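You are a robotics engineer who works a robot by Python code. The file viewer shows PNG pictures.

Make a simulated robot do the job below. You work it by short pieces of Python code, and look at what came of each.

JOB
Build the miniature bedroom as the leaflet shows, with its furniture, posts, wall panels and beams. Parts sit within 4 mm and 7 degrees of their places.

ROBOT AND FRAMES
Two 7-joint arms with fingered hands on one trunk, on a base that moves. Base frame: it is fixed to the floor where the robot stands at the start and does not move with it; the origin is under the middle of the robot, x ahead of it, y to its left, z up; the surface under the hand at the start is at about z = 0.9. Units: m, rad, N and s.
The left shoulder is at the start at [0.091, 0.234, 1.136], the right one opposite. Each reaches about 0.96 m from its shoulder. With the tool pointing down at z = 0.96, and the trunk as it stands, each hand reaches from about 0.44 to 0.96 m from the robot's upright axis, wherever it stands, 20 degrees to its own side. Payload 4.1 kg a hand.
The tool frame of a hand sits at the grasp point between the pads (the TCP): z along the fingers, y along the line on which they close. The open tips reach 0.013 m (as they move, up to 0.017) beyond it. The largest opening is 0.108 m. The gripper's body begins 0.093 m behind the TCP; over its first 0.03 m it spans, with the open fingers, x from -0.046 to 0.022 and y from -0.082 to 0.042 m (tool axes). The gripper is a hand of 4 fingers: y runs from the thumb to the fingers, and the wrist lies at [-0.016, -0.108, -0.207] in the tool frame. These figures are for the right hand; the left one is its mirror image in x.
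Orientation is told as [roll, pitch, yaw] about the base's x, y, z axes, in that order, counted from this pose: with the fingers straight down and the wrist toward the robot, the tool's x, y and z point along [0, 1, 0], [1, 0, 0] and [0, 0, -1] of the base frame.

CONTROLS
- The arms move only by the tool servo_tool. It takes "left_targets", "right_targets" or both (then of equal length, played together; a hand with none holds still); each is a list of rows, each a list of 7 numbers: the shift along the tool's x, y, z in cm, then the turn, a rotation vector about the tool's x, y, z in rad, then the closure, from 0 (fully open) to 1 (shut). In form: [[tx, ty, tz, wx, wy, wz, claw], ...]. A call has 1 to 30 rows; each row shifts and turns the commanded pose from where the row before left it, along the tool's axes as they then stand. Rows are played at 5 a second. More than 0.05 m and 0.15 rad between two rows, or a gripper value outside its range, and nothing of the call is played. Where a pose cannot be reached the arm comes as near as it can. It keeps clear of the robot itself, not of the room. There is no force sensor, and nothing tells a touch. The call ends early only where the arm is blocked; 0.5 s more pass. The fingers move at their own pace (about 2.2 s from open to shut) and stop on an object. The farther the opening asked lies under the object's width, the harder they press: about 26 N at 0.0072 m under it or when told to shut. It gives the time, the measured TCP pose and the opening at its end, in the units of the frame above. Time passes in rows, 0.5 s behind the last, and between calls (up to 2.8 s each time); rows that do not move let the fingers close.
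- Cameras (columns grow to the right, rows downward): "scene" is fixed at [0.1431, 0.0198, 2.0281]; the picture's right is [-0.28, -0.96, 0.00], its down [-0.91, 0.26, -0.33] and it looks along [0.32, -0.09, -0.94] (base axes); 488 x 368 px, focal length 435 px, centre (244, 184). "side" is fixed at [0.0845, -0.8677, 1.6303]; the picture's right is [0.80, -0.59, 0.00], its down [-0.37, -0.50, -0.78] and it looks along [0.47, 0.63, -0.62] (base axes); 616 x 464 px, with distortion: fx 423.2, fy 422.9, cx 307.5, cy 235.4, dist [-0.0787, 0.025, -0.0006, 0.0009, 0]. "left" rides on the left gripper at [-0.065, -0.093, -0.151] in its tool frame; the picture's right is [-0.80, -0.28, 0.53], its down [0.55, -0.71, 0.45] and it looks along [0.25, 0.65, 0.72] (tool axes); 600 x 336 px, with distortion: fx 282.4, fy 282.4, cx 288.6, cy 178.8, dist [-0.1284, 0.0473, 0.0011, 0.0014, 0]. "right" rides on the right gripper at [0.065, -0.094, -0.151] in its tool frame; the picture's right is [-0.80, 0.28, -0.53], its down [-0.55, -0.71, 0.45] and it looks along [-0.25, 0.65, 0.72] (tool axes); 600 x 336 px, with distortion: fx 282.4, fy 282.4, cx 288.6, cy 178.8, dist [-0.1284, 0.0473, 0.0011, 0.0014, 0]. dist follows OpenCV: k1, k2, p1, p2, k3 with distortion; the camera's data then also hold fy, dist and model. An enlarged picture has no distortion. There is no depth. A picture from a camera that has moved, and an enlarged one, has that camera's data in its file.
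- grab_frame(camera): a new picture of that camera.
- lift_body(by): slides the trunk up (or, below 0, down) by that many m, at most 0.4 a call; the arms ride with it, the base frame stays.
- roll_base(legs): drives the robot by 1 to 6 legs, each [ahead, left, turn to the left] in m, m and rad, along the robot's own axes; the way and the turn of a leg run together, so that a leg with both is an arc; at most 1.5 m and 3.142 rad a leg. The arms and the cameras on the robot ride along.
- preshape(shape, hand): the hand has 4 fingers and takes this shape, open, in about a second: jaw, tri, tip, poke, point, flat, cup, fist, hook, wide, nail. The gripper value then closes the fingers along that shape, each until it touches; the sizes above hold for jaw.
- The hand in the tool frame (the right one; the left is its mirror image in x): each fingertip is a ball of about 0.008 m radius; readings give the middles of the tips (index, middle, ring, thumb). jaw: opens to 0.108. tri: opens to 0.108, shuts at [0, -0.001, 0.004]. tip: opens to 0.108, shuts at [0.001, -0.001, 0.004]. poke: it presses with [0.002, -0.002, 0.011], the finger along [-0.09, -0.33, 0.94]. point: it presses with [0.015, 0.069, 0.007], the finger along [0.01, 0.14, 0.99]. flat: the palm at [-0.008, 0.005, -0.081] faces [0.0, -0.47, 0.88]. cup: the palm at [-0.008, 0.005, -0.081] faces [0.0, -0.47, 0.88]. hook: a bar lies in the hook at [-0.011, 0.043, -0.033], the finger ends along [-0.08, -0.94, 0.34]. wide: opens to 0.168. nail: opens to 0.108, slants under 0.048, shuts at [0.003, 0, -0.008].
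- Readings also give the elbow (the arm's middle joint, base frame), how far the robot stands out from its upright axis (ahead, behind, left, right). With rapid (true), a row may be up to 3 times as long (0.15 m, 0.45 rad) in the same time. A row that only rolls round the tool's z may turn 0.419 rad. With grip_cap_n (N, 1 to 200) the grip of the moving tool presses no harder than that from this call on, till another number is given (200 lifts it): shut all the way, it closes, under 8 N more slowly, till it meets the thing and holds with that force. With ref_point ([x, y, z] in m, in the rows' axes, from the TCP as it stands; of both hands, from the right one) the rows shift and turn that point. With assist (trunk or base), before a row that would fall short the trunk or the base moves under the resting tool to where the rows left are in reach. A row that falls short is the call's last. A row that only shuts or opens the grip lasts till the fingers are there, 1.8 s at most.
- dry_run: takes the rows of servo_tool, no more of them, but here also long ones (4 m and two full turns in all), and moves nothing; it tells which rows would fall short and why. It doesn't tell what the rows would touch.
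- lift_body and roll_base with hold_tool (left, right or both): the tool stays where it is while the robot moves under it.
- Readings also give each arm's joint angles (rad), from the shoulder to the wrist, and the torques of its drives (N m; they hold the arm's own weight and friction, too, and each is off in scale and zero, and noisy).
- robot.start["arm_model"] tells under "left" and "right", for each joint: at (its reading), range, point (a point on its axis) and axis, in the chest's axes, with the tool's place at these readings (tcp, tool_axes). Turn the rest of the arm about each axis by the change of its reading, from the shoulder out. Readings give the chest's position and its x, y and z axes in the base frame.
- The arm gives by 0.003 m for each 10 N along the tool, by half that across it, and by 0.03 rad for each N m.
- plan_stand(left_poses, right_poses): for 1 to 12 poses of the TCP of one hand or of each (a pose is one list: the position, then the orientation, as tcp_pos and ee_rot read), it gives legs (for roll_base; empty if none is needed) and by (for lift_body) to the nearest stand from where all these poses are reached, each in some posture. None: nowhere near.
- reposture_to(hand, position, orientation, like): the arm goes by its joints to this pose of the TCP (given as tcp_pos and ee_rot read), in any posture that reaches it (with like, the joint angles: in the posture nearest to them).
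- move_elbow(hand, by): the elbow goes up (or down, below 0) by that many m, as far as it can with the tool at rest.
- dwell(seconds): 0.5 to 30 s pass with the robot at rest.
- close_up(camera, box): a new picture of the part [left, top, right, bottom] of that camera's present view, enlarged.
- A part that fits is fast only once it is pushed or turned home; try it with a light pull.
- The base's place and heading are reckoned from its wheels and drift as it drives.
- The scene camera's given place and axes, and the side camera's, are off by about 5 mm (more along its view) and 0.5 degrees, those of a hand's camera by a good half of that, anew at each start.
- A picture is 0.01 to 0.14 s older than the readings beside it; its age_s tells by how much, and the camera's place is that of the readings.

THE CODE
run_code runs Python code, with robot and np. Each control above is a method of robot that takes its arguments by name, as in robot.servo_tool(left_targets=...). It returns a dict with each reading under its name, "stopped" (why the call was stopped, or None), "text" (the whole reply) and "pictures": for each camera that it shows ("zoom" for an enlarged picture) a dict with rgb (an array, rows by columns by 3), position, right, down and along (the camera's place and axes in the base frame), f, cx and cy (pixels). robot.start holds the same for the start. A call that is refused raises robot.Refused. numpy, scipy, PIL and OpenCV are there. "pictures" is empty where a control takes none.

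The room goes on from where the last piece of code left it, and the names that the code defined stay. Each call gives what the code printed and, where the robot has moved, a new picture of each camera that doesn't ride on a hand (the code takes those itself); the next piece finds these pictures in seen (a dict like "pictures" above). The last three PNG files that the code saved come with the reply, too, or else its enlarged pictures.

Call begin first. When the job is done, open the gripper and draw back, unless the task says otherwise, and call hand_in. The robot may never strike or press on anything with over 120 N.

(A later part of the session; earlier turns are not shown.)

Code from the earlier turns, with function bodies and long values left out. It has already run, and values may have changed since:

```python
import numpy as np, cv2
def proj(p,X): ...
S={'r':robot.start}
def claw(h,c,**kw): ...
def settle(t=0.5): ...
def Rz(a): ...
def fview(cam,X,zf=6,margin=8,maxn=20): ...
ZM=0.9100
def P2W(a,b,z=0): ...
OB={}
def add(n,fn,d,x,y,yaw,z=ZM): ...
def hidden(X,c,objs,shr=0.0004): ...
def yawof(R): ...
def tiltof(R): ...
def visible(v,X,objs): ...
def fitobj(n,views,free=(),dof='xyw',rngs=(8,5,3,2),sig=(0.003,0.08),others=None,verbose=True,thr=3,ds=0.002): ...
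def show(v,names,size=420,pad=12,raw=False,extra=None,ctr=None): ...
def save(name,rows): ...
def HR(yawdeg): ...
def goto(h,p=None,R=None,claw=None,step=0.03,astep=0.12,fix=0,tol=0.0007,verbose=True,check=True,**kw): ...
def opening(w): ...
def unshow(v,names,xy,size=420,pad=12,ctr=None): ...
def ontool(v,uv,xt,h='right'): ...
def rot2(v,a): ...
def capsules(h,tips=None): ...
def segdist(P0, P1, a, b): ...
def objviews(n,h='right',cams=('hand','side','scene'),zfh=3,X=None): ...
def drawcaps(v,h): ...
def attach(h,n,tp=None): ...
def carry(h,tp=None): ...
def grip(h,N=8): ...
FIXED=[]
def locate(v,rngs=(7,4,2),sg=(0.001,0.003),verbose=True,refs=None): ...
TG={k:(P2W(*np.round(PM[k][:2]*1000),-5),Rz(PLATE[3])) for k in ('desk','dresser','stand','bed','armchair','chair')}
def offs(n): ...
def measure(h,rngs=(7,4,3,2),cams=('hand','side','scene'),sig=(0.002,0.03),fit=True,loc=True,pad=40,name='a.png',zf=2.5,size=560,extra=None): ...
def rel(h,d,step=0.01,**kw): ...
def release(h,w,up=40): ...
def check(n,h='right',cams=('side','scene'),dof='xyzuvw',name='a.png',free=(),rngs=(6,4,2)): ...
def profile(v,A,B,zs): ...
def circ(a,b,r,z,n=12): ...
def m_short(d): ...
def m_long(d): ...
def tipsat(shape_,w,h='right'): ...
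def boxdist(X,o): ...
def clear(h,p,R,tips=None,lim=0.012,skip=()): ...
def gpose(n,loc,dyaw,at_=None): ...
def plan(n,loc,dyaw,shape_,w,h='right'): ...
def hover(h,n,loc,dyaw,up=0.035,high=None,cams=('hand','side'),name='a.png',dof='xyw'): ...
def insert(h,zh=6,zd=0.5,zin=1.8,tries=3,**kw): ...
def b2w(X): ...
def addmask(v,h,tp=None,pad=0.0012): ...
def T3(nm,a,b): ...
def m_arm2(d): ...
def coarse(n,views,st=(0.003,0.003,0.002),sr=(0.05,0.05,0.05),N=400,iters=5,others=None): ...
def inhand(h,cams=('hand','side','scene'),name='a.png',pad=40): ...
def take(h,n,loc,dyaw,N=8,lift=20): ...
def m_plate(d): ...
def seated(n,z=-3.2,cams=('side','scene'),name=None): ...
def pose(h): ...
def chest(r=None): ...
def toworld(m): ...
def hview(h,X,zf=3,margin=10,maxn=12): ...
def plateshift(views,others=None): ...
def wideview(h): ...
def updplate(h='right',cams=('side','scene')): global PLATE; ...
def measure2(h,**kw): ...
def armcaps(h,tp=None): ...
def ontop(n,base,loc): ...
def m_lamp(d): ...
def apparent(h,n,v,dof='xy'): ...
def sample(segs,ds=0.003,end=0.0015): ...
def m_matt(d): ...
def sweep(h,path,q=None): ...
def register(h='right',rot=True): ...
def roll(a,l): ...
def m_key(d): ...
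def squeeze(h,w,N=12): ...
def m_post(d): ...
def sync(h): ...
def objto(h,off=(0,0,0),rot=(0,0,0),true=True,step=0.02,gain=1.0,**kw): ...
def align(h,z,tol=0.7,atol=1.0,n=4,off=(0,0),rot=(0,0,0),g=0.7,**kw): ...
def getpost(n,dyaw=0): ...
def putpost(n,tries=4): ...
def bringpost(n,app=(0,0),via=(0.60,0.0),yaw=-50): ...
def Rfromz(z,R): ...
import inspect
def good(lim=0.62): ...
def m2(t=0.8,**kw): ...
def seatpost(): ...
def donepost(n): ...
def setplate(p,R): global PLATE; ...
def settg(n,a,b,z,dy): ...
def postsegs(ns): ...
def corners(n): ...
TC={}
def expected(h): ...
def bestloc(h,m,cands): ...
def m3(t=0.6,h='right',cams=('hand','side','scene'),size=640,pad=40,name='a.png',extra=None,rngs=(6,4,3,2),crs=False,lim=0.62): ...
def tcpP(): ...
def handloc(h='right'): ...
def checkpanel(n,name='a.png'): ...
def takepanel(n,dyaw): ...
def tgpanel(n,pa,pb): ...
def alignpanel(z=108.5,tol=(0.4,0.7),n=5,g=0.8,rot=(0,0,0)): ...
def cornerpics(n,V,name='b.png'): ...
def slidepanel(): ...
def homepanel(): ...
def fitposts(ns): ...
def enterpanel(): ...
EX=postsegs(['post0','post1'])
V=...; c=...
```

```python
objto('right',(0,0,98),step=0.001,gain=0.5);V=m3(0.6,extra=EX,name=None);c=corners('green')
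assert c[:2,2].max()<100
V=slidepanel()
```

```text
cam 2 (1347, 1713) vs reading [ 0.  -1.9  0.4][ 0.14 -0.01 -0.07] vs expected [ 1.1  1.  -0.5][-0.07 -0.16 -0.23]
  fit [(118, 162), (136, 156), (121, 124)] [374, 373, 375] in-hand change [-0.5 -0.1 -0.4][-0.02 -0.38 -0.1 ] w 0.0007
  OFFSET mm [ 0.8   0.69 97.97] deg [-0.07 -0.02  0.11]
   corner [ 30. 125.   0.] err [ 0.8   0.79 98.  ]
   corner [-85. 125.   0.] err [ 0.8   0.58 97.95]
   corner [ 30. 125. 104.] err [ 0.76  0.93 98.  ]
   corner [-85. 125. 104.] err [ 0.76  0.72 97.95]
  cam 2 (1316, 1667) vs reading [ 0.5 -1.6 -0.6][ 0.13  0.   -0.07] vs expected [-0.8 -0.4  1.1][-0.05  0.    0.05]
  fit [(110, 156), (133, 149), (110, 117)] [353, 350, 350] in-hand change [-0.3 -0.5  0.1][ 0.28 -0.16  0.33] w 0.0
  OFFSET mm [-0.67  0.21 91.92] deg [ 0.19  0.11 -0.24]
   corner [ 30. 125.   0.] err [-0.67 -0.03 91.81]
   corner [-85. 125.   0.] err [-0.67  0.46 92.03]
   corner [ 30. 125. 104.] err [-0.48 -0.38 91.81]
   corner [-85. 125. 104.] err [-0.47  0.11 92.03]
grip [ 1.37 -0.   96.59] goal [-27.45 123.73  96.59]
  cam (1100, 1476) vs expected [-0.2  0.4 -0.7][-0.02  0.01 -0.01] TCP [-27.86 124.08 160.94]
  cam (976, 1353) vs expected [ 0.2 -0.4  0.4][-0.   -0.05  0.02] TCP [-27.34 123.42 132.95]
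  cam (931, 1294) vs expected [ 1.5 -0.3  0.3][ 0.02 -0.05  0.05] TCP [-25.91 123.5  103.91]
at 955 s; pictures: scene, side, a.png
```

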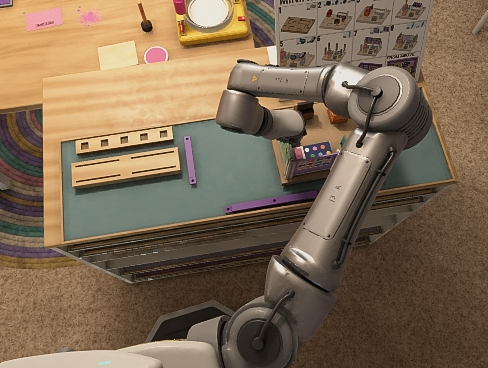

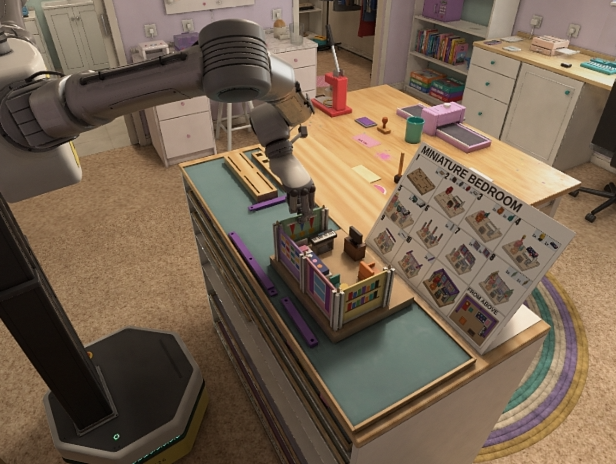

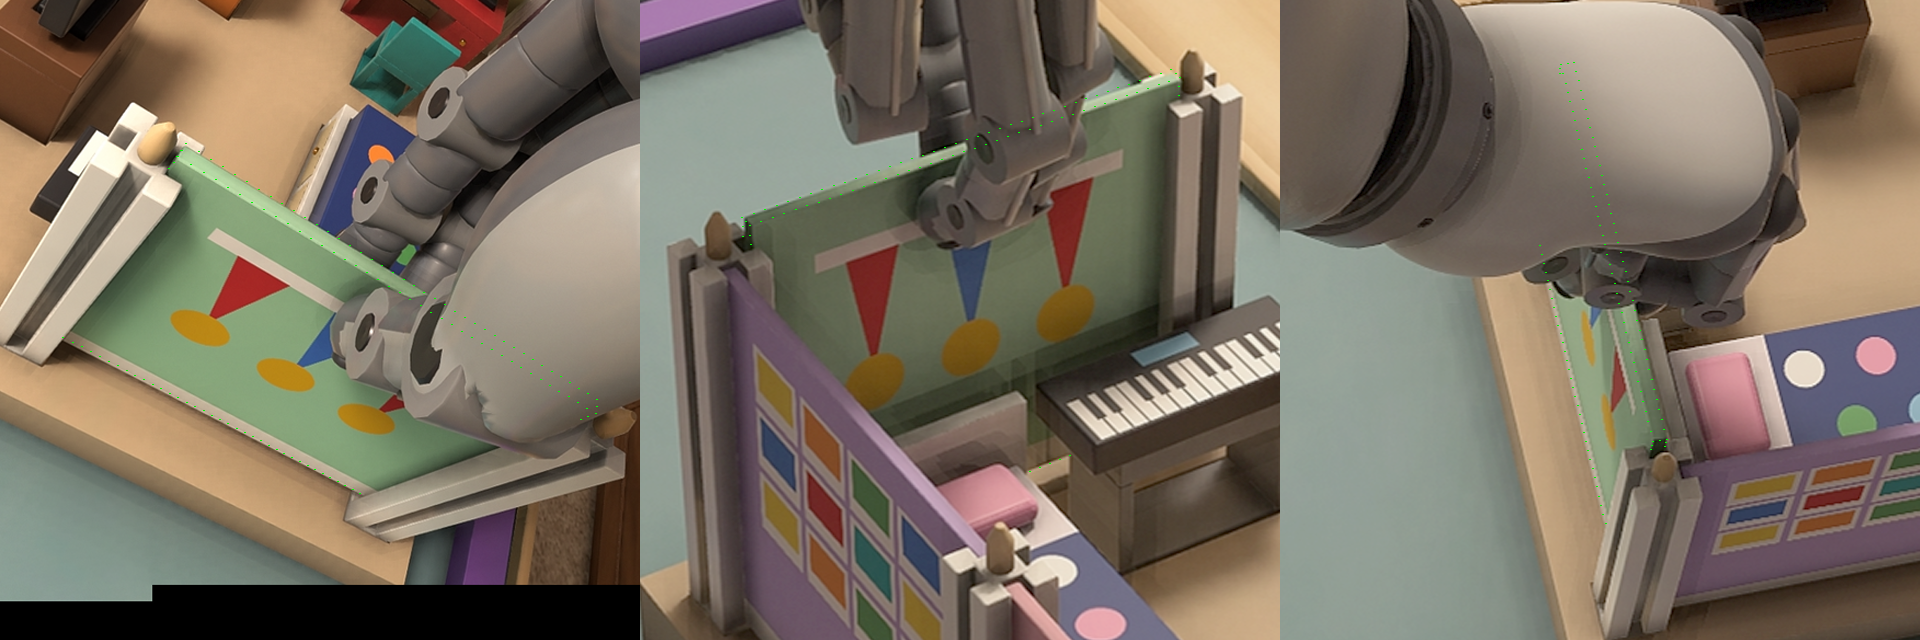

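```python
homepanel()
goto('right',[0.66,0.10,1.15],HR(-50));goto('right',[0.72,0.29,1.17],HR(-7.2))
V=updplate();V=checkpanel('green',name='b.png');FIXED.append('green')
fitposts(['post0','post1','post2','post3','post4'])
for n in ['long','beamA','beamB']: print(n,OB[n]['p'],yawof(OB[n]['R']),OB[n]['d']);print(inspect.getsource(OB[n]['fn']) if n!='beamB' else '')
```

```text
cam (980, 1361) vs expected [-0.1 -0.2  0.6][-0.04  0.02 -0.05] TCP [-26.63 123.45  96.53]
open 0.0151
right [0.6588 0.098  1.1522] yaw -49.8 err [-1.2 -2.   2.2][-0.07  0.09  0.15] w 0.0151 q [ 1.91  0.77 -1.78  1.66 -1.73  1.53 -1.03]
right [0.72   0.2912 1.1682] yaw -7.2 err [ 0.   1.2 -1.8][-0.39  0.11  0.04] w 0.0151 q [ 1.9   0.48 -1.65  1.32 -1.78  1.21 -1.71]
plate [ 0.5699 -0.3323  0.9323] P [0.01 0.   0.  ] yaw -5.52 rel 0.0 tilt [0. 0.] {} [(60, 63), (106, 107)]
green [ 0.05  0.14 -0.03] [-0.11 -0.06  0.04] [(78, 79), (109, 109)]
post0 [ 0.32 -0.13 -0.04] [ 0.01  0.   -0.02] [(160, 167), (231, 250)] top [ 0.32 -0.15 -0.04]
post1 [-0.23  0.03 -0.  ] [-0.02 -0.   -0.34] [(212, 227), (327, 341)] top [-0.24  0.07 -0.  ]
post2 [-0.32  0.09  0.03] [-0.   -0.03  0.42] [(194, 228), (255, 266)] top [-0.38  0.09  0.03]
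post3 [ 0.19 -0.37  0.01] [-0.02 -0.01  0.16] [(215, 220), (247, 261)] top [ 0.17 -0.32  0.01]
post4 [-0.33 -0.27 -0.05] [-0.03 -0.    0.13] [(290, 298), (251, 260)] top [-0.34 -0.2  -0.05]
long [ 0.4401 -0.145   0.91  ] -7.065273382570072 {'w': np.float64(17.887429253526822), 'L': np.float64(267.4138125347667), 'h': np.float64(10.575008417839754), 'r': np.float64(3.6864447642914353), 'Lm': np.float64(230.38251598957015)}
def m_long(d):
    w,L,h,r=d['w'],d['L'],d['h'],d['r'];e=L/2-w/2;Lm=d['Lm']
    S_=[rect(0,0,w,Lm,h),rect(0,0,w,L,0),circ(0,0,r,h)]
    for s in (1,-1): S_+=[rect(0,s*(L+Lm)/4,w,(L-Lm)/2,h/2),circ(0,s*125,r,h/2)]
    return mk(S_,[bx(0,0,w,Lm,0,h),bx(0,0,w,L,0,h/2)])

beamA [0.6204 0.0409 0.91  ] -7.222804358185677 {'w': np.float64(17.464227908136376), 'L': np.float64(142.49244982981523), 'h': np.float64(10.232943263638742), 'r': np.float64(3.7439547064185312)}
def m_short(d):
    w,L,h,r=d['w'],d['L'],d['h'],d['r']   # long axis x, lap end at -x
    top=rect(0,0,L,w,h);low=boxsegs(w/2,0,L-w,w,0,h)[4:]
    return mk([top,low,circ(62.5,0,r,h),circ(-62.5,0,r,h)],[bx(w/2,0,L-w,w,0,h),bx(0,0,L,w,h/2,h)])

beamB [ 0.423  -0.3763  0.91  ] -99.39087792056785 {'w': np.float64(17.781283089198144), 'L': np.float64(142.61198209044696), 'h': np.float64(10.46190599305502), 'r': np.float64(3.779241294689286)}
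at 966 s; pictures: scene, side, b.png
```

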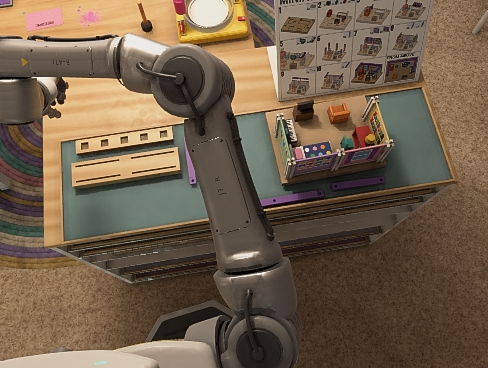

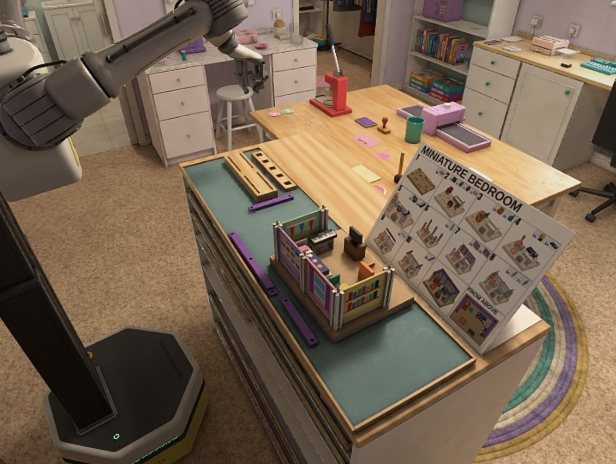

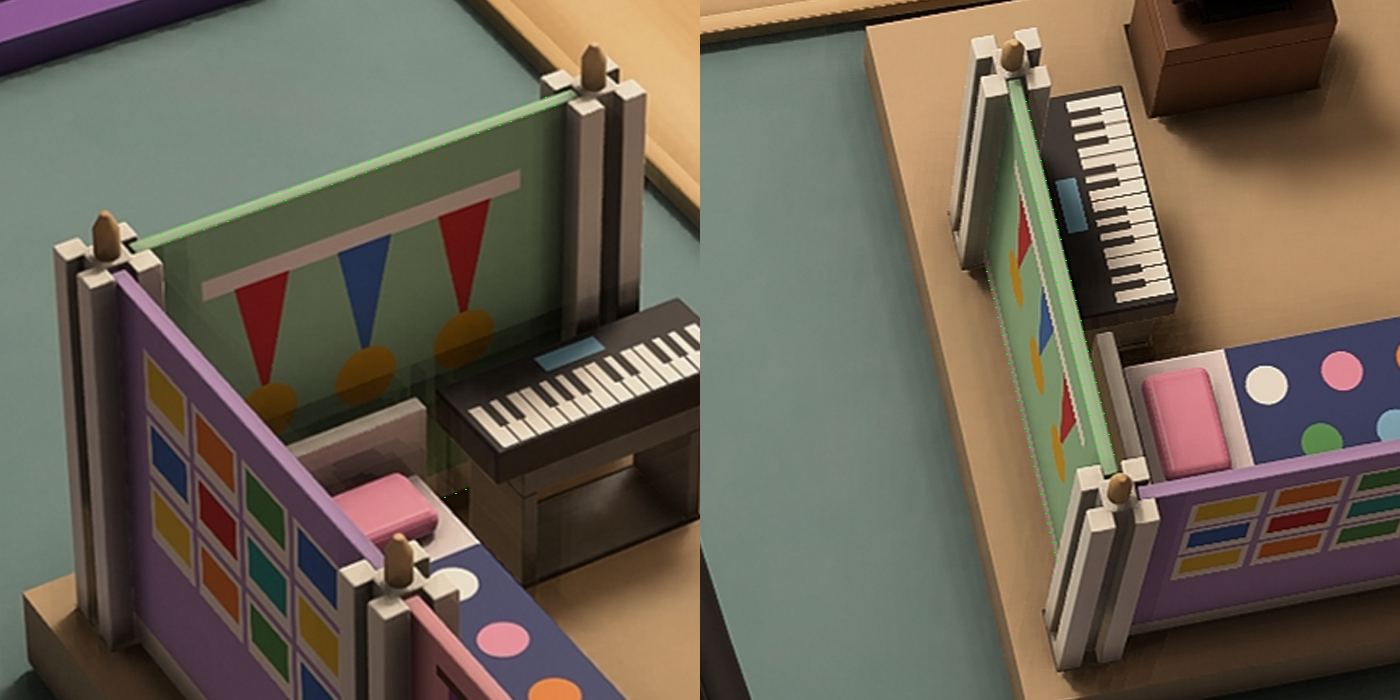

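```python
for n in ['long','beamB']:
    V=objviews(n,'right',('side','scene'));fitobj(n,V,dof='xyw',rngs=(4,3,2))
X=np.array([P2W(a,b,z) for a in(-200,-80) for b in (-130,330) for z in (-22,)])
V=[fview(c,X,4) for c in ('side','scene')]
o=OB['long'];ex=np.array([[o['p']+o['R']@np.array([x,y,0])/1000 for y in (-300,150)] for x in (-20,-30,-40)])
save('a.png',[[show(v,['long','beamB'],950,20,extra=ex) for v in V]])
print(ZM,OB['plate']['d'])
```

```text
long [ 0.4401 -0.1456  0.91  ] P [-147.17  173.32  -22.31] yaw -6.69 rel -1.17 tilt [0. 0.] {} [(181, 268), (157, 159)]
beamB [ 0.4227 -0.3769  0.91  ] P [-142.25  -58.51  -22.31] yaw -98.59 rel -93.07 tilt [0. 0.] {} [(191, 208), (189, 193)]
0.91 {}
at 966 s; pictures: a.png
```

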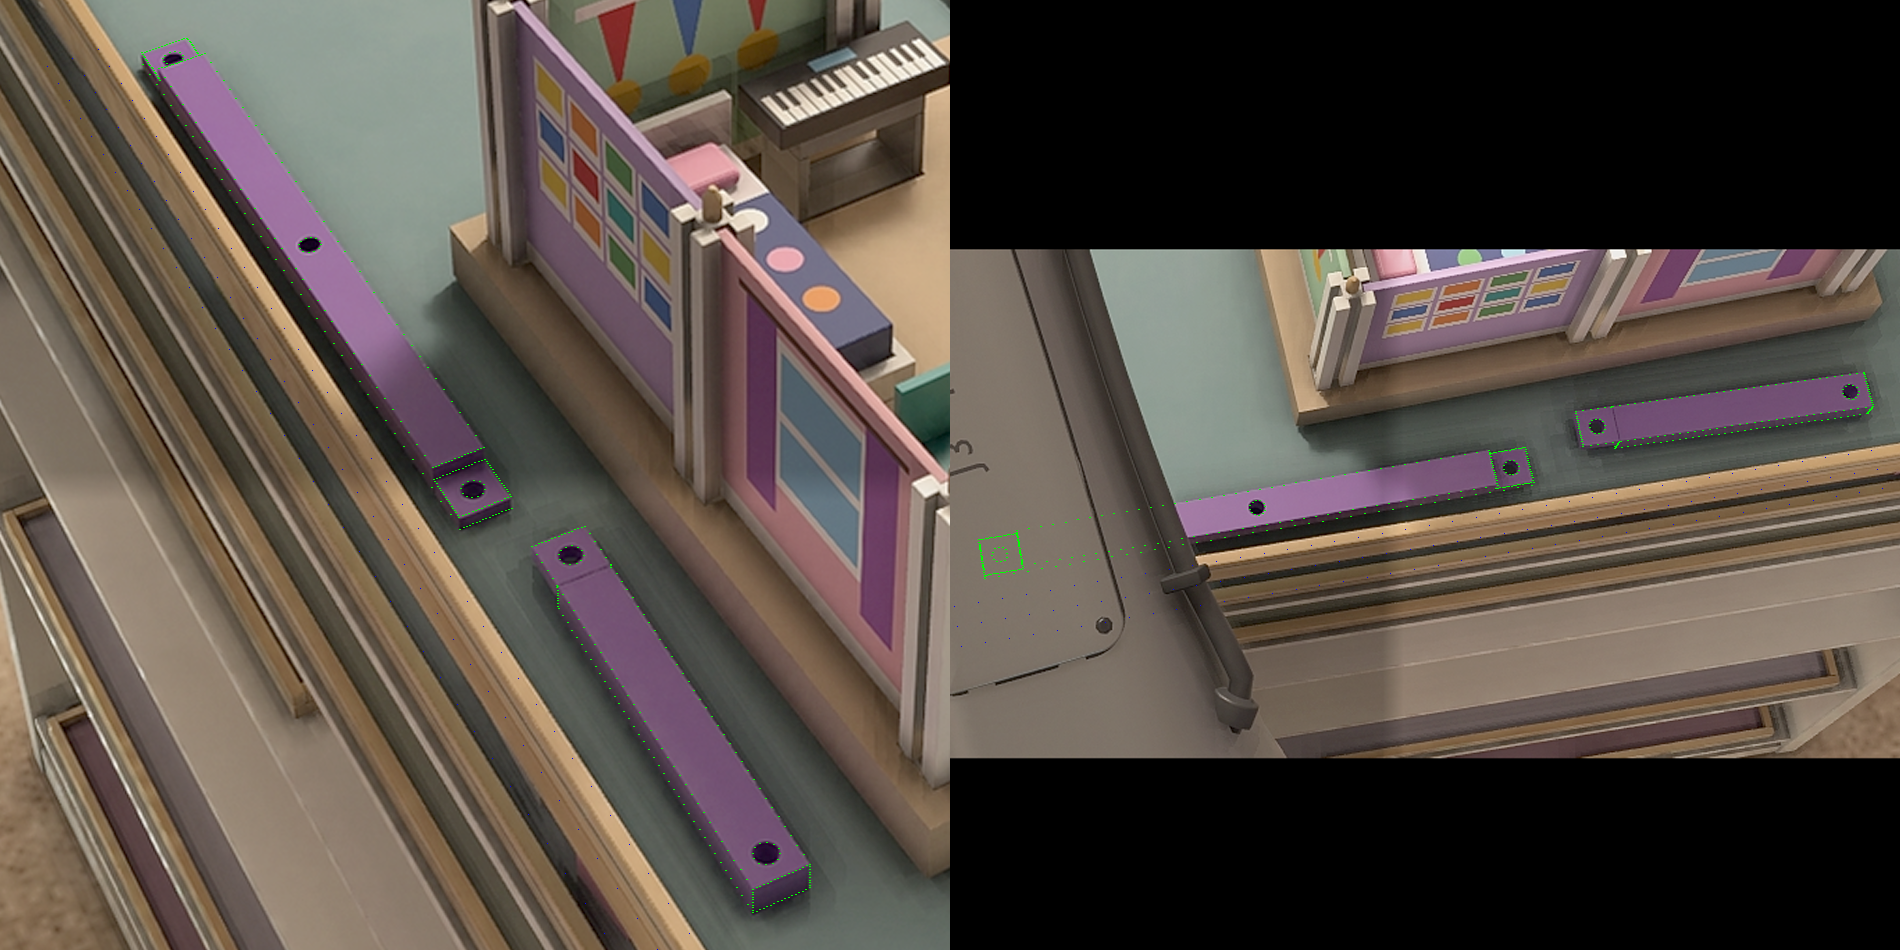

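```python
o=OB['long'];Rr=Rz(np.radians(-7.25));xs=np.arange(-50,25,0.1);ims=[]
for v in V:
    ys=np.arange(-60,-20,0.1);G=np.stack(np.meshgrid(xs,ys),-1);X=o['p']+np.concatenate([G,np.zeros(G.shape[:2]+(1,))],-1).reshape(-1,3)/1000@Rr.T
    uv=proj(v,X).reshape(len(ys),len(xs),2).astype(np.float32);im=cv2.remap(v['rgb'],uv[...,0],uv[...,1],cv2.INTER_CUBIC)
    im=cv2.resize(im,(1500,260));im=(255*(im/255.)**0.7).astype(np.uint8)
    for x in range(-50,25,5): cv2.line(im,((x+50)*20,0),((x+50)*20,25),(0,255,0),1);cv2.putText(im,str(x),((x+50)*20+2,42),0,0.5,(0,255,0),1)
    ims.append(im);c=Rr.T@(v['position']-o['p']);print(v['cam'],c,'apparent shift per mm height',-c[0]/c[2])
save('a.png',ims)
```

```text
side [-0.2603 -0.7632  0.7183] apparent shift per mm height 0.36236342309648495
scene [-0.3201  0.1254  1.1173] apparent shift per mm height 0.2865033727353855
at 966 s; pictures: a.png
```

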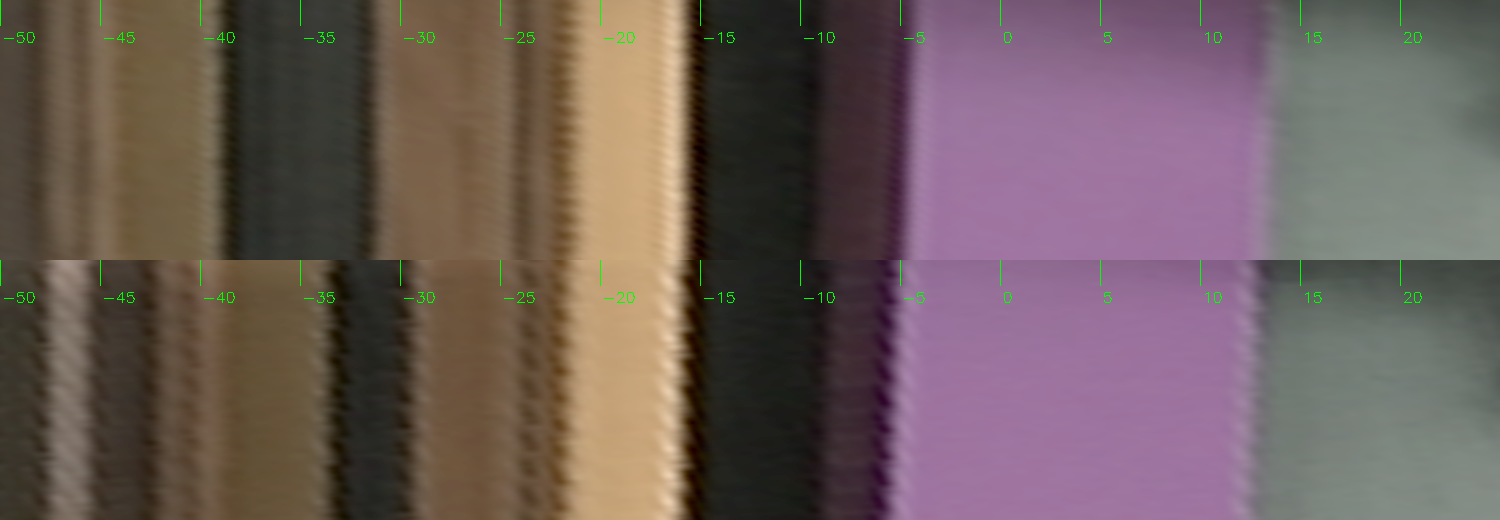

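```python
c0=P2W(-40,-345,-22.3);X=np.array([c0+Rr@np.array([x,y,0])/1000 for x in(-30,30) for y in (-70,70)])
V2=[fview(c,X,6) for c in ('side','scene')];ims=[];xs=np.arange(-75,75,0.1)
for v in V2:
    ys=np.arange(-20,20,0.1);G=np.stack(np.meshgrid(xs,ys),-1)[...,::-1];X=c0+np.concatenate([G,np.zeros(G.shape[:2]+(1,))],-1).reshape(-1,3)/1000@Rr.T
    uv=proj(v,X).reshape(len(ys),len(xs),2).astype(np.float32);im=cv2.remap(v['rgb'],uv[...,0],uv[...,1],cv2.INTER_CUBIC)
    im=cv2.resize(im,(1800,260));im=(255*(im/255.)**0.7).astype(np.uint8)
    for x in range(-75,75,5): cv2.line(im,((x+75)*12,0),((x+75)*12,25),(0,255,0),1);cv2.putText(im,str(x),((x+75)*12+2,42),0,0.45,(0,255,0),1)
    ims.append(im);c=Rr.T@(v['position']-c0);print(v['cam'],c,'apparent shift per mm height',-c[1]/c[2])
save('a.png',ims)
```

```text
side [-0.383  -0.2483  0.7182] apparent shift per mm height 0.3457681131263525
scene [-0.4429  0.6402  1.1173] apparent shift per mm height -0.5730170084591863
at 966 s; pictures: a.png
```

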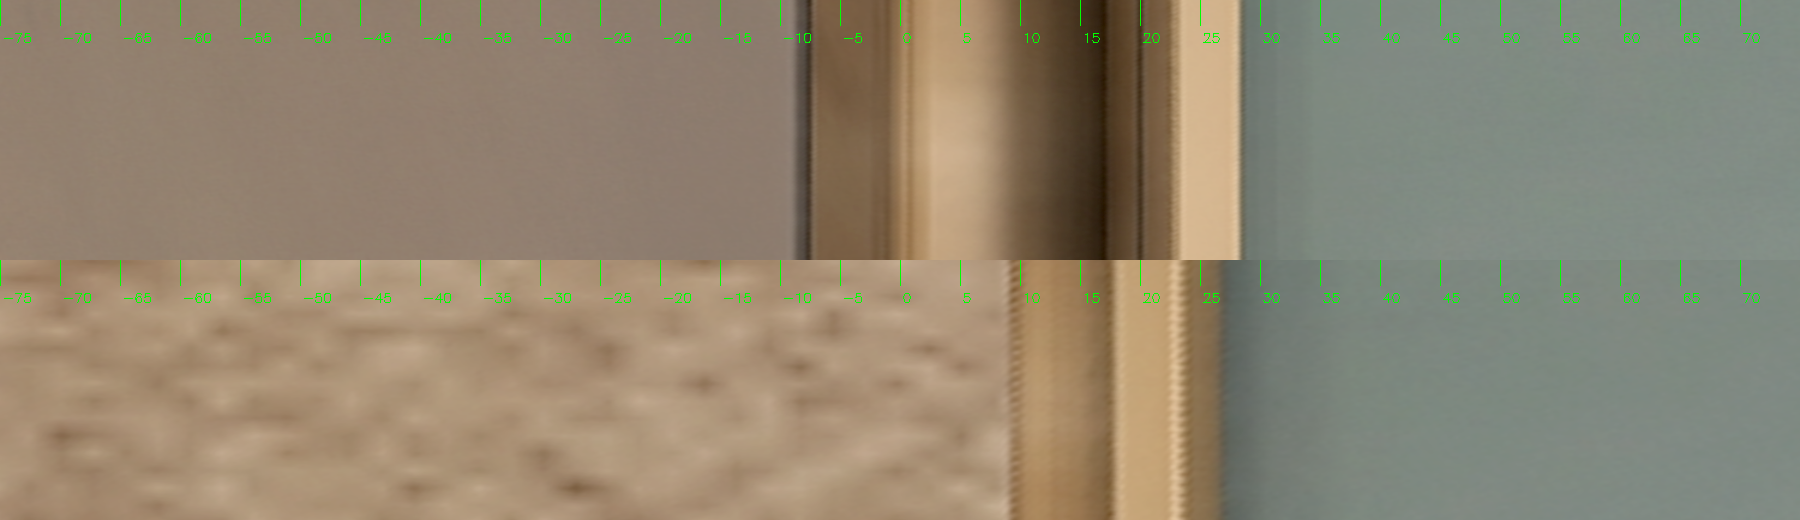

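```python
OB['rim']=dict(fn=OB['rack']['fn'],d=dict(la=6,lb=1000,h=5.3),p=OB['long']['p']+Rr@np.array([-20.6,0,0])/1000,R=Rr.copy())
o=OB['long']
for off in (20,30):
  for x in (10,32):
    p=o['p']+Rr@np.array([x,off,17.5])/1000;print(off,x,clear('right',p,HR(-7),tipsat('tri',50,'right'),lim=0.03))
p=o['p']+Rr@np.array([10,25,17.5])/1000
sweep('right',[([0.55,0.0,1.15],-7),(p+[0,0,0.18],-7),(p,-7)])
settg('long',-90,0,105.07,0)
p,R=gpose('long',(0,25,12),0,TG['long']);sweep('right',[([0.55,0.0,1.15],-7),(p+[0,0,0.05],-5.5),(p,-5.5)])
print(clear('right',p,R,tipsat('tri',26,'right'),lim=0.03,skip=['long']))
```

```text
20 10 {'plate': (24.5, 'r1'), 'post1': (15.9, 'palm2'), 'green': (28.6, 'palm2'), 'long': (4.4, 't3'), 'rim': (-0.3, 't3'), 'mat': (5.0, 'i3')}
20 32 {'plate': (24.1, 'r1'), 'post1': (12.8, 'palm2'), 'purple': (26.9, 'palm2'), 'green': (19.8, 'palm2'), 'long': (-5.6, 't3'), 'rim': (9.9, 't3'), 'mat': (5.0, 'i3')}
30 10 {'post1': (25.3, 'palm2'), 'long': (4.3, 't3'), 'rim': (-0.3, 't3'), 'mat': (5.0, 'i3')}
30 32 {'post1': (22.8, 'palm2'), 'green': (29.7, 'palm2'), 'long': (-5.6, 't3'), 'rim': (9.9, 't3'), 'mat': (5.0, 'i3')}
[0.55, 0.0, 1.15] -7 [ 1.9   1.34 -1.8   2.24 -1.98  1.12 -1.59]
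[ 0.4532 -0.1221  1.1075] -7 [ 1.81  1.85 -1.94  2.46 -2.14  0.97 -1.84]
[ 0.4532 -0.1221  0.9275] -7 [ 1.33  1.46 -1.99  2.37 -2.83  0.98 -1.25]
[0.55, 0.0, 1.15] -7 [ 1.9   1.34 -1.8   2.24 -1.98  1.12 -1.59]
[ 0.4827 -0.2988  1.0994] -5.5 [ 1.72  2.09 -2.06  1.98 -1.67  0.59 -2.77]
[ 0.4827 -0.2988  1.0494] -5.5 [ 1.66  2.01 -2.15  1.96 -1.8   0.45 -2.63]
{'post2': (7.4, 'm3'), 'pink': (21.3, 'm3'), 'purple': (11.2, 't3')}
at 966 s; pictures: none, as the robot has not moved
```

```python
pk=o['p']+Rr@np.array([10,25,17.5])/1000;pl=gpose('long',(0,25,12),0,TG['long'])[0]
for db in [(-0.05,0,0),(-0.05,0,-0.06),(-0.04,-0.12,0),(-0.04,-0.2,0),(-0.04,-0.12,-0.06)]:
    print('base shift',db);d=-np.array(db)
    sweep('right',[(np.array([0.55,0.0,1.15])+d,-7),(pk+d+[0,0,0.18],-7),(pk+d,-7),(pk+d+[0,0,0.18],-7),(pl+d+[0,0,0.05],-5.5),(pl+d,-5.5)])
```

```text
base shift (-0.05, 0, 0)
[0.6  0.   1.15] -7 [ 1.86  1.29 -1.79  2.08 -1.95  1.07 -1.69]
[ 0.5032 -0.1221  1.1075] -7 [ 1.78  1.73 -1.91  2.32 -2.1   0.93 -1.86]
[ 0.5032 -0.1221  0.9275] -7 [ 1.35  1.41 -1.94  2.23 -2.72  0.9  -1.34]
[ 0.5032 -0.1221  1.1075] -7 [ 1.8   1.73 -1.93  2.32 -2.1   0.93 -1.85]
[ 0.5327 -0.2988  1.0994] -5.5 [ 1.71  1.94 -2.06  1.87 -1.63  0.56 -2.74]
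[ 0.5327 -0.2988  1.0494] -5.5 [ 1.64  1.87 -2.12  1.85 -1.74  0.43 -2.62]
base shift (-0.05, 0, -0.06)
[0.6  0.   1.21] -7 [ 1.93  1.34 -1.73  2.05 -1.81  1.14 -1.82]
[ 0.5032 -0.1221  1.1675] -7 [ 1.86  1.8  -1.82  2.3  -1.89  1.02 -2.03]
[ 0.5032 -0.1221  0.9875] -7 [ 1.48  1.53 -1.92  2.29 -2.53  0.89 -1.49]
[ 0.5032 -0.1221  1.1675] -7 [ 1.88  1.8  -1.84  2.3  -1.9   1.02 -2.03]
[ 0.5327 -0.2988  1.1594] -5.5 [ 1.78  2.   -1.96  1.87 -1.54  0.73 -2.83]
[ 0.5327 -0.2988  1.1094] -5.5 [ 1.72  1.96 -2.04  1.87 -1.61  0.59 -2.76]
base shift (-0.04, -0.12, 0)
[0.59 0.12 1.15] -7 [ 1.91  0.96 -1.74  2.05 -1.93  1.21 -1.43]
[ 0.4932 -0.0021  1.1075] -7 [ 1.85  1.33 -1.85  2.44 -2.15  1.18 -1.36]
[ 0.4932 -0.0021  0.9275] -7 [ 1.42  1.06 -1.92  2.31 -2.67  1.23 -1.09]
[ 0.4932 -0.0021  1.1075] -7 [ 1.85  1.33 -1.86  2.44 -2.15  1.18 -1.36]
[ 0.5227 -0.1788  1.0994] -5.5 [ 1.83  1.81 -2.05  2.16 -2.01  0.76 -2.12]
[ 0.5227 -0.1788  1.0494] -5.5 [ 1.73  1.73 -2.08  2.16 -2.2   0.69 -1.93]
base shift (-0.04, -0.2, 0)
[0.59 0.2  1.15] -7 [ 1.94  0.75 -1.7   1.93 -1.89  1.26 -1.35]
[0.4932 0.0779 1.1075] -7 [ 1.89  1.03 -1.79  2.39 -2.1   1.29 -1.14]
[0.4932 0.0779 0.9275] -7 [ 1.51  0.79 -1.93  2.26 -2.56  1.35 -0.93]
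[0.4932 0.0779 1.1075] -7 [ 1.89  1.03 -1.8   2.39 -2.1   1.29 -1.14]
[ 0.5227 -0.0988  1.0994] -5.5 [ 1.88  1.6  -2.03  2.29 -2.14  0.9  -1.75]
[ 0.5227 -0.0988  1.0494] -5.5 [ 1.75  1.52 -2.03  2.28 -2.32  0.88 -1.59]
base shift (-0.04, -0.12, -0.06)
[0.59 0.12 1.21] -7 [ 1.99  1.02 -1.68  2.01 -1.8   1.25 -1.55]
[ 0.4932 -0.0021  1.1675] -7 [ 1.94  1.42 -1.76  2.41 -1.95  1.21 -1.53]
[ 0.4932 -0.0021  0.9875] -7 [ 1.53  1.16 -1.87  2.39 -2.52  1.24 -1.17]
[ 0.4932 -0.0021  1.1675] -7 [ 1.95  1.42 -1.77  2.41 -1.95  1.2  -1.53]
[ 0.5227 -0.1788  1.1594] -5.5 [ 1.86  1.88 -1.91  2.15 -1.82  0.88 -2.29]
[ 0.5227 -0.1788  1.1094] -5.5 [ 1.78  1.83 -1.97  2.16 -1.97  0.78 -2.16]
at 966 s; pictures: none, as the robot has not moved
```

```python
print(pose('left')[0],S['r']['left_elbow'] if 'left_elbow' in S['r'] else [k for k in S['r']])
roll(-0.04,-0.12)
goto('right',[0.56,-0.05,1.14],HR(-52));goto('right',[0.49,-0.30,1.12],HR(-52));q=register()
save('a.png',[[show(q,['plate']+FIXED,1000,10)]])
```

```text
[0.5341 0.7722 1.4501] [0.1797, 0.8214, 1.4538]
[-0.0055, 0.1077, 0.006] None
right [ 0.5582 -0.0492  1.141 ] yaw -52.1 err [-1.8  0.8  1. ][ 0.04 -0.33 -0.08] w 0.0151 q [ 1.92  0.86 -1.8   1.89 -1.74  1.56 -0.86]
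right [ 0.4909 -0.2998  1.1174] yaw -52.0 err [ 0.9  0.2 -2.6][-0.09 -0.07 -0.02] w 0.0151 q [ 1.89  1.56 -1.99  2.17 -2.01  1.37 -1.21]
  cam [1.5 1.1 0.6][ 0.07 -0.08  0.11] 1528 2048
reg [1.5 1.  0.6][ 0.07 -0.08  0.11]
at 973 s; pictures: scene, side, a.png
```

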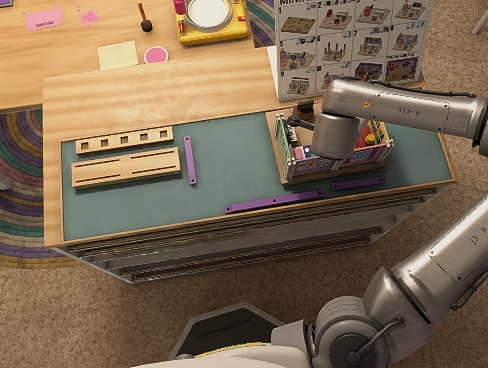

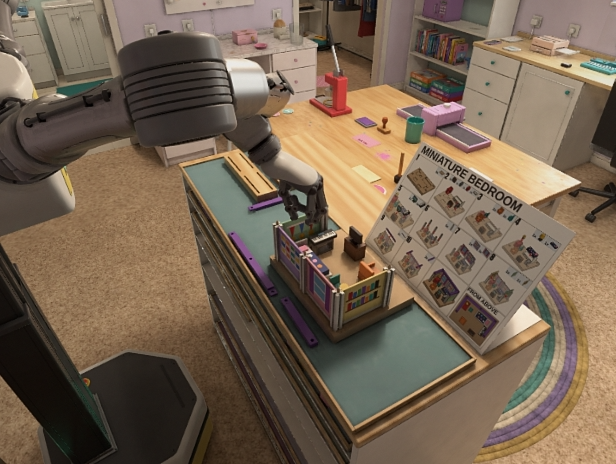

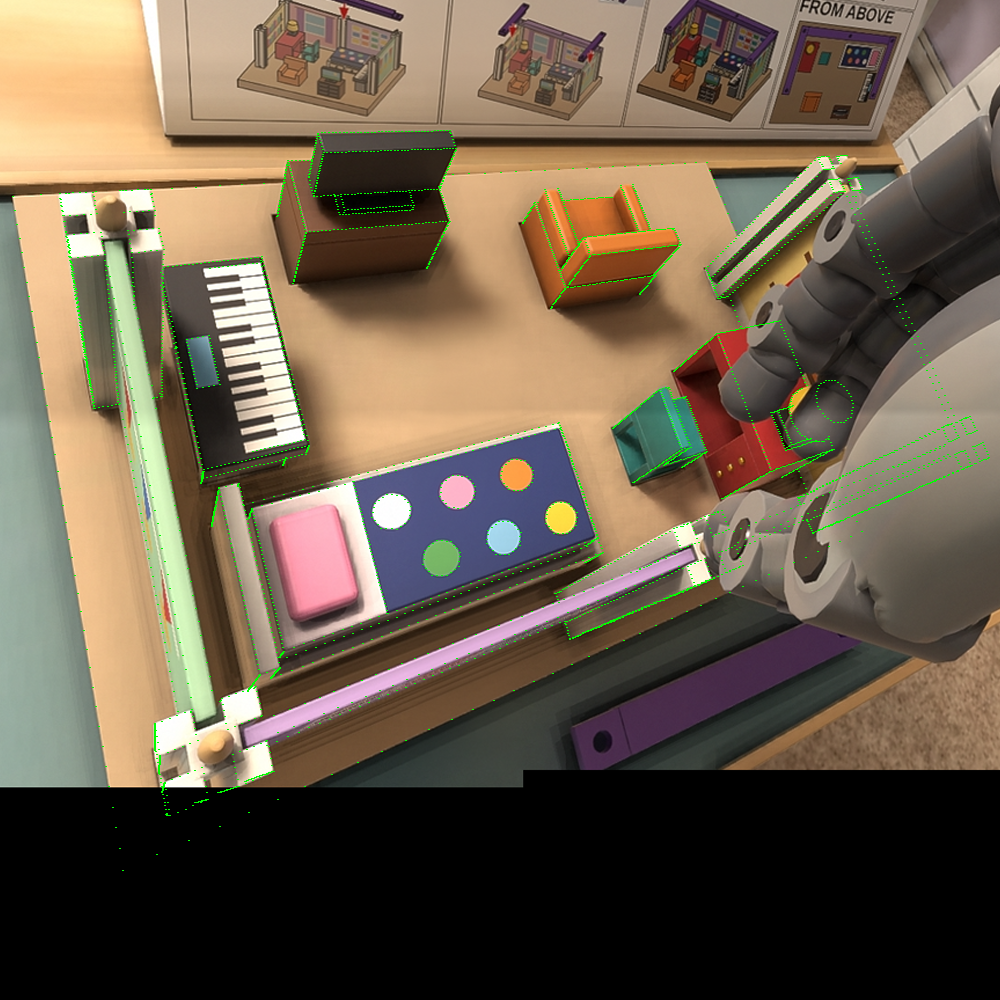

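```python
V=objviews('long','right',('side','scene'));fitobj('long',V,dof='xyzw',rngs=(4,3,2),sig=(0.002,0.03));o=OB['long']
V=objviews('beamA','right',('side','scene'));fitobj('beamA',V,dof='xyzw',rngs=(4,3,2),sig=(0.002,0.03))
pk=np.r_[o['p'][:2],0.91]+Rr@np.array([10,28,17.5])/1000
goto('right',[pk[0],pk[1],1.12],HR(-7));claw('right',opening(50));settle(0.5)
goto('right',pk+[0,0,0.025],HR(-7),step=0.02,fix=1)
V=objviews('long','right',('hand','side','scene'));print(S['r']['right_fingertips'])
save('a.png',[[show(v,'long',640,10) for v in V]])
```

```text
long [ 0.4402 -0.1456  0.9094] P [-147.08  173.37  -22.89] yaw -6.64 rel -1.12 tilt [0. 0.] {} [(212, 270), (270, 275)]
beamA [0.6194 0.0406 0.9101] P [ 13.4  375.9  -22.25] yaw -7.22 rel -1.7 tilt [0. 0.] {} [(115, 116), (153, 200)]
right [ 0.4524 -0.1212  1.1212] yaw -7.0 err [-1.2 -2.1  1.2][-0.3  -0.08  0.  ] w 0.0151 q [ 1.92  1.33 -1.88  2.44 -2.1   1.18 -1.37]
right [ 0.4539 -0.1177  0.9549] yaw -7.0 err [0.2 1.4 2.4][-0.3  -0.08  0.  ] w 0.0473 q [ 1.52  1.07 -1.96  2.36 -2.6   1.24 -1.07]
[[0.0099, 0.0325, 0.0052], [-0.0095, 0.0329, 0.0042], [-0.0268, -0.0066, -0.0593], [-0.0029, -0.0327, 0.0038]]
at 980 s; pictures: scene, side, a.png
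```

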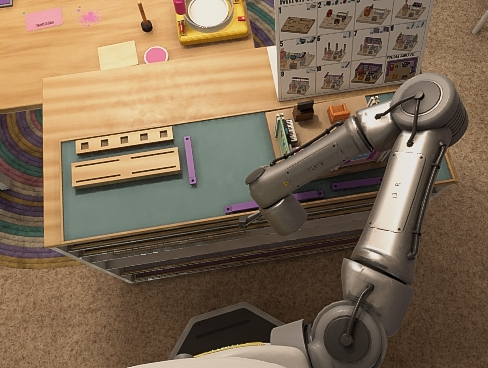

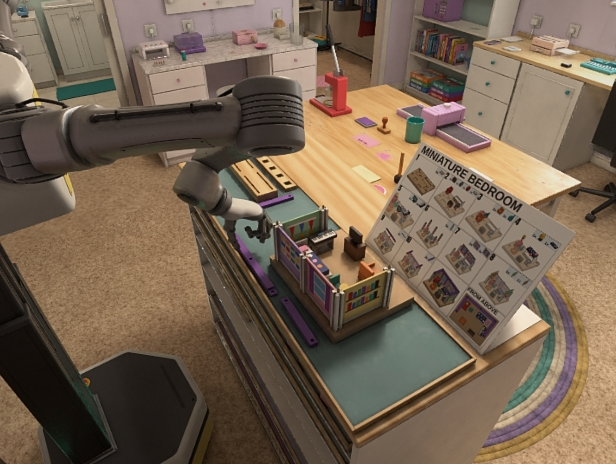

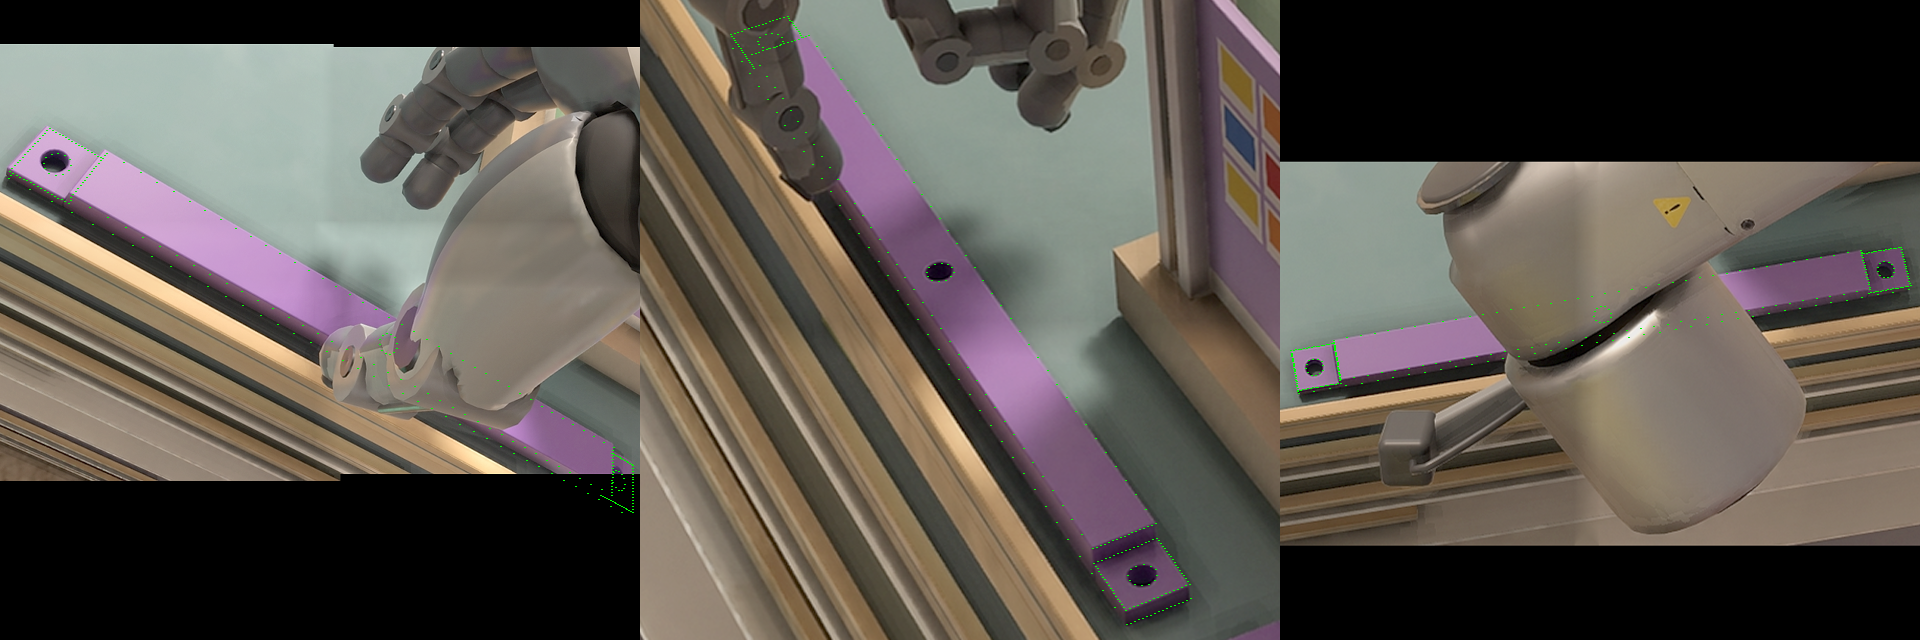

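```python
pk[2]=0.9283
goto('right',pk,HR(-7),step=0.006,fix=2)
v1=addmask(fview('side',np.array([pk+[0.06,0.04,0.04],pk-[0.06,0.04,0.02]]),6),'right')
rel('right',(20,0,0),step=0.003);settle(0.5);print(pose('right')[0])
o=OB['long'];o['p']=o['p']+Rr@[0.012,0,0]
V=objviews('long','right',('hand','side','scene'));coarse('long',V,st=(0.005,0.002,0),sr=(0.001,0.001,0.04));fitobj('long',V[1:],dof='xyw',rngs=(4,3,2))
save('a.png',[[show(v,'long',640,10) for v in V],[show(v1,'long',640,0,raw=True,ctr=[pk+[0.04,0.03,0.03],pk-[0.04,0.03,0.02]]),show(V[1],'long',640,0,raw=True,ctr=[pk+[0.06,0.03,0.03],pk-[0.02,0.03,0.02]])]])
```

```text
right [ 0.4545 -0.1184  0.9283] yaw -7.0 err [ 0.8  0.7 -0. ][-0.24 -0.09  0.  ] w 0.0473 q [ 1.46  1.04 -1.96  2.32 -2.66  1.24 -1.05]
[ 0.4731 -0.1206  0.9281]
  coarse [-1.6  0.2  0. ][ 0.03  0.05 -4.15]
long [ 0.4501 -0.1467  0.9094] P [-137.05  173.22  -22.89] yaw -10.82 rel -5.3 tilt [ 0.05 -0.02] {} [(145, 179), (98, 99)]
at 984 s; pictures: scene, side, a.png
```

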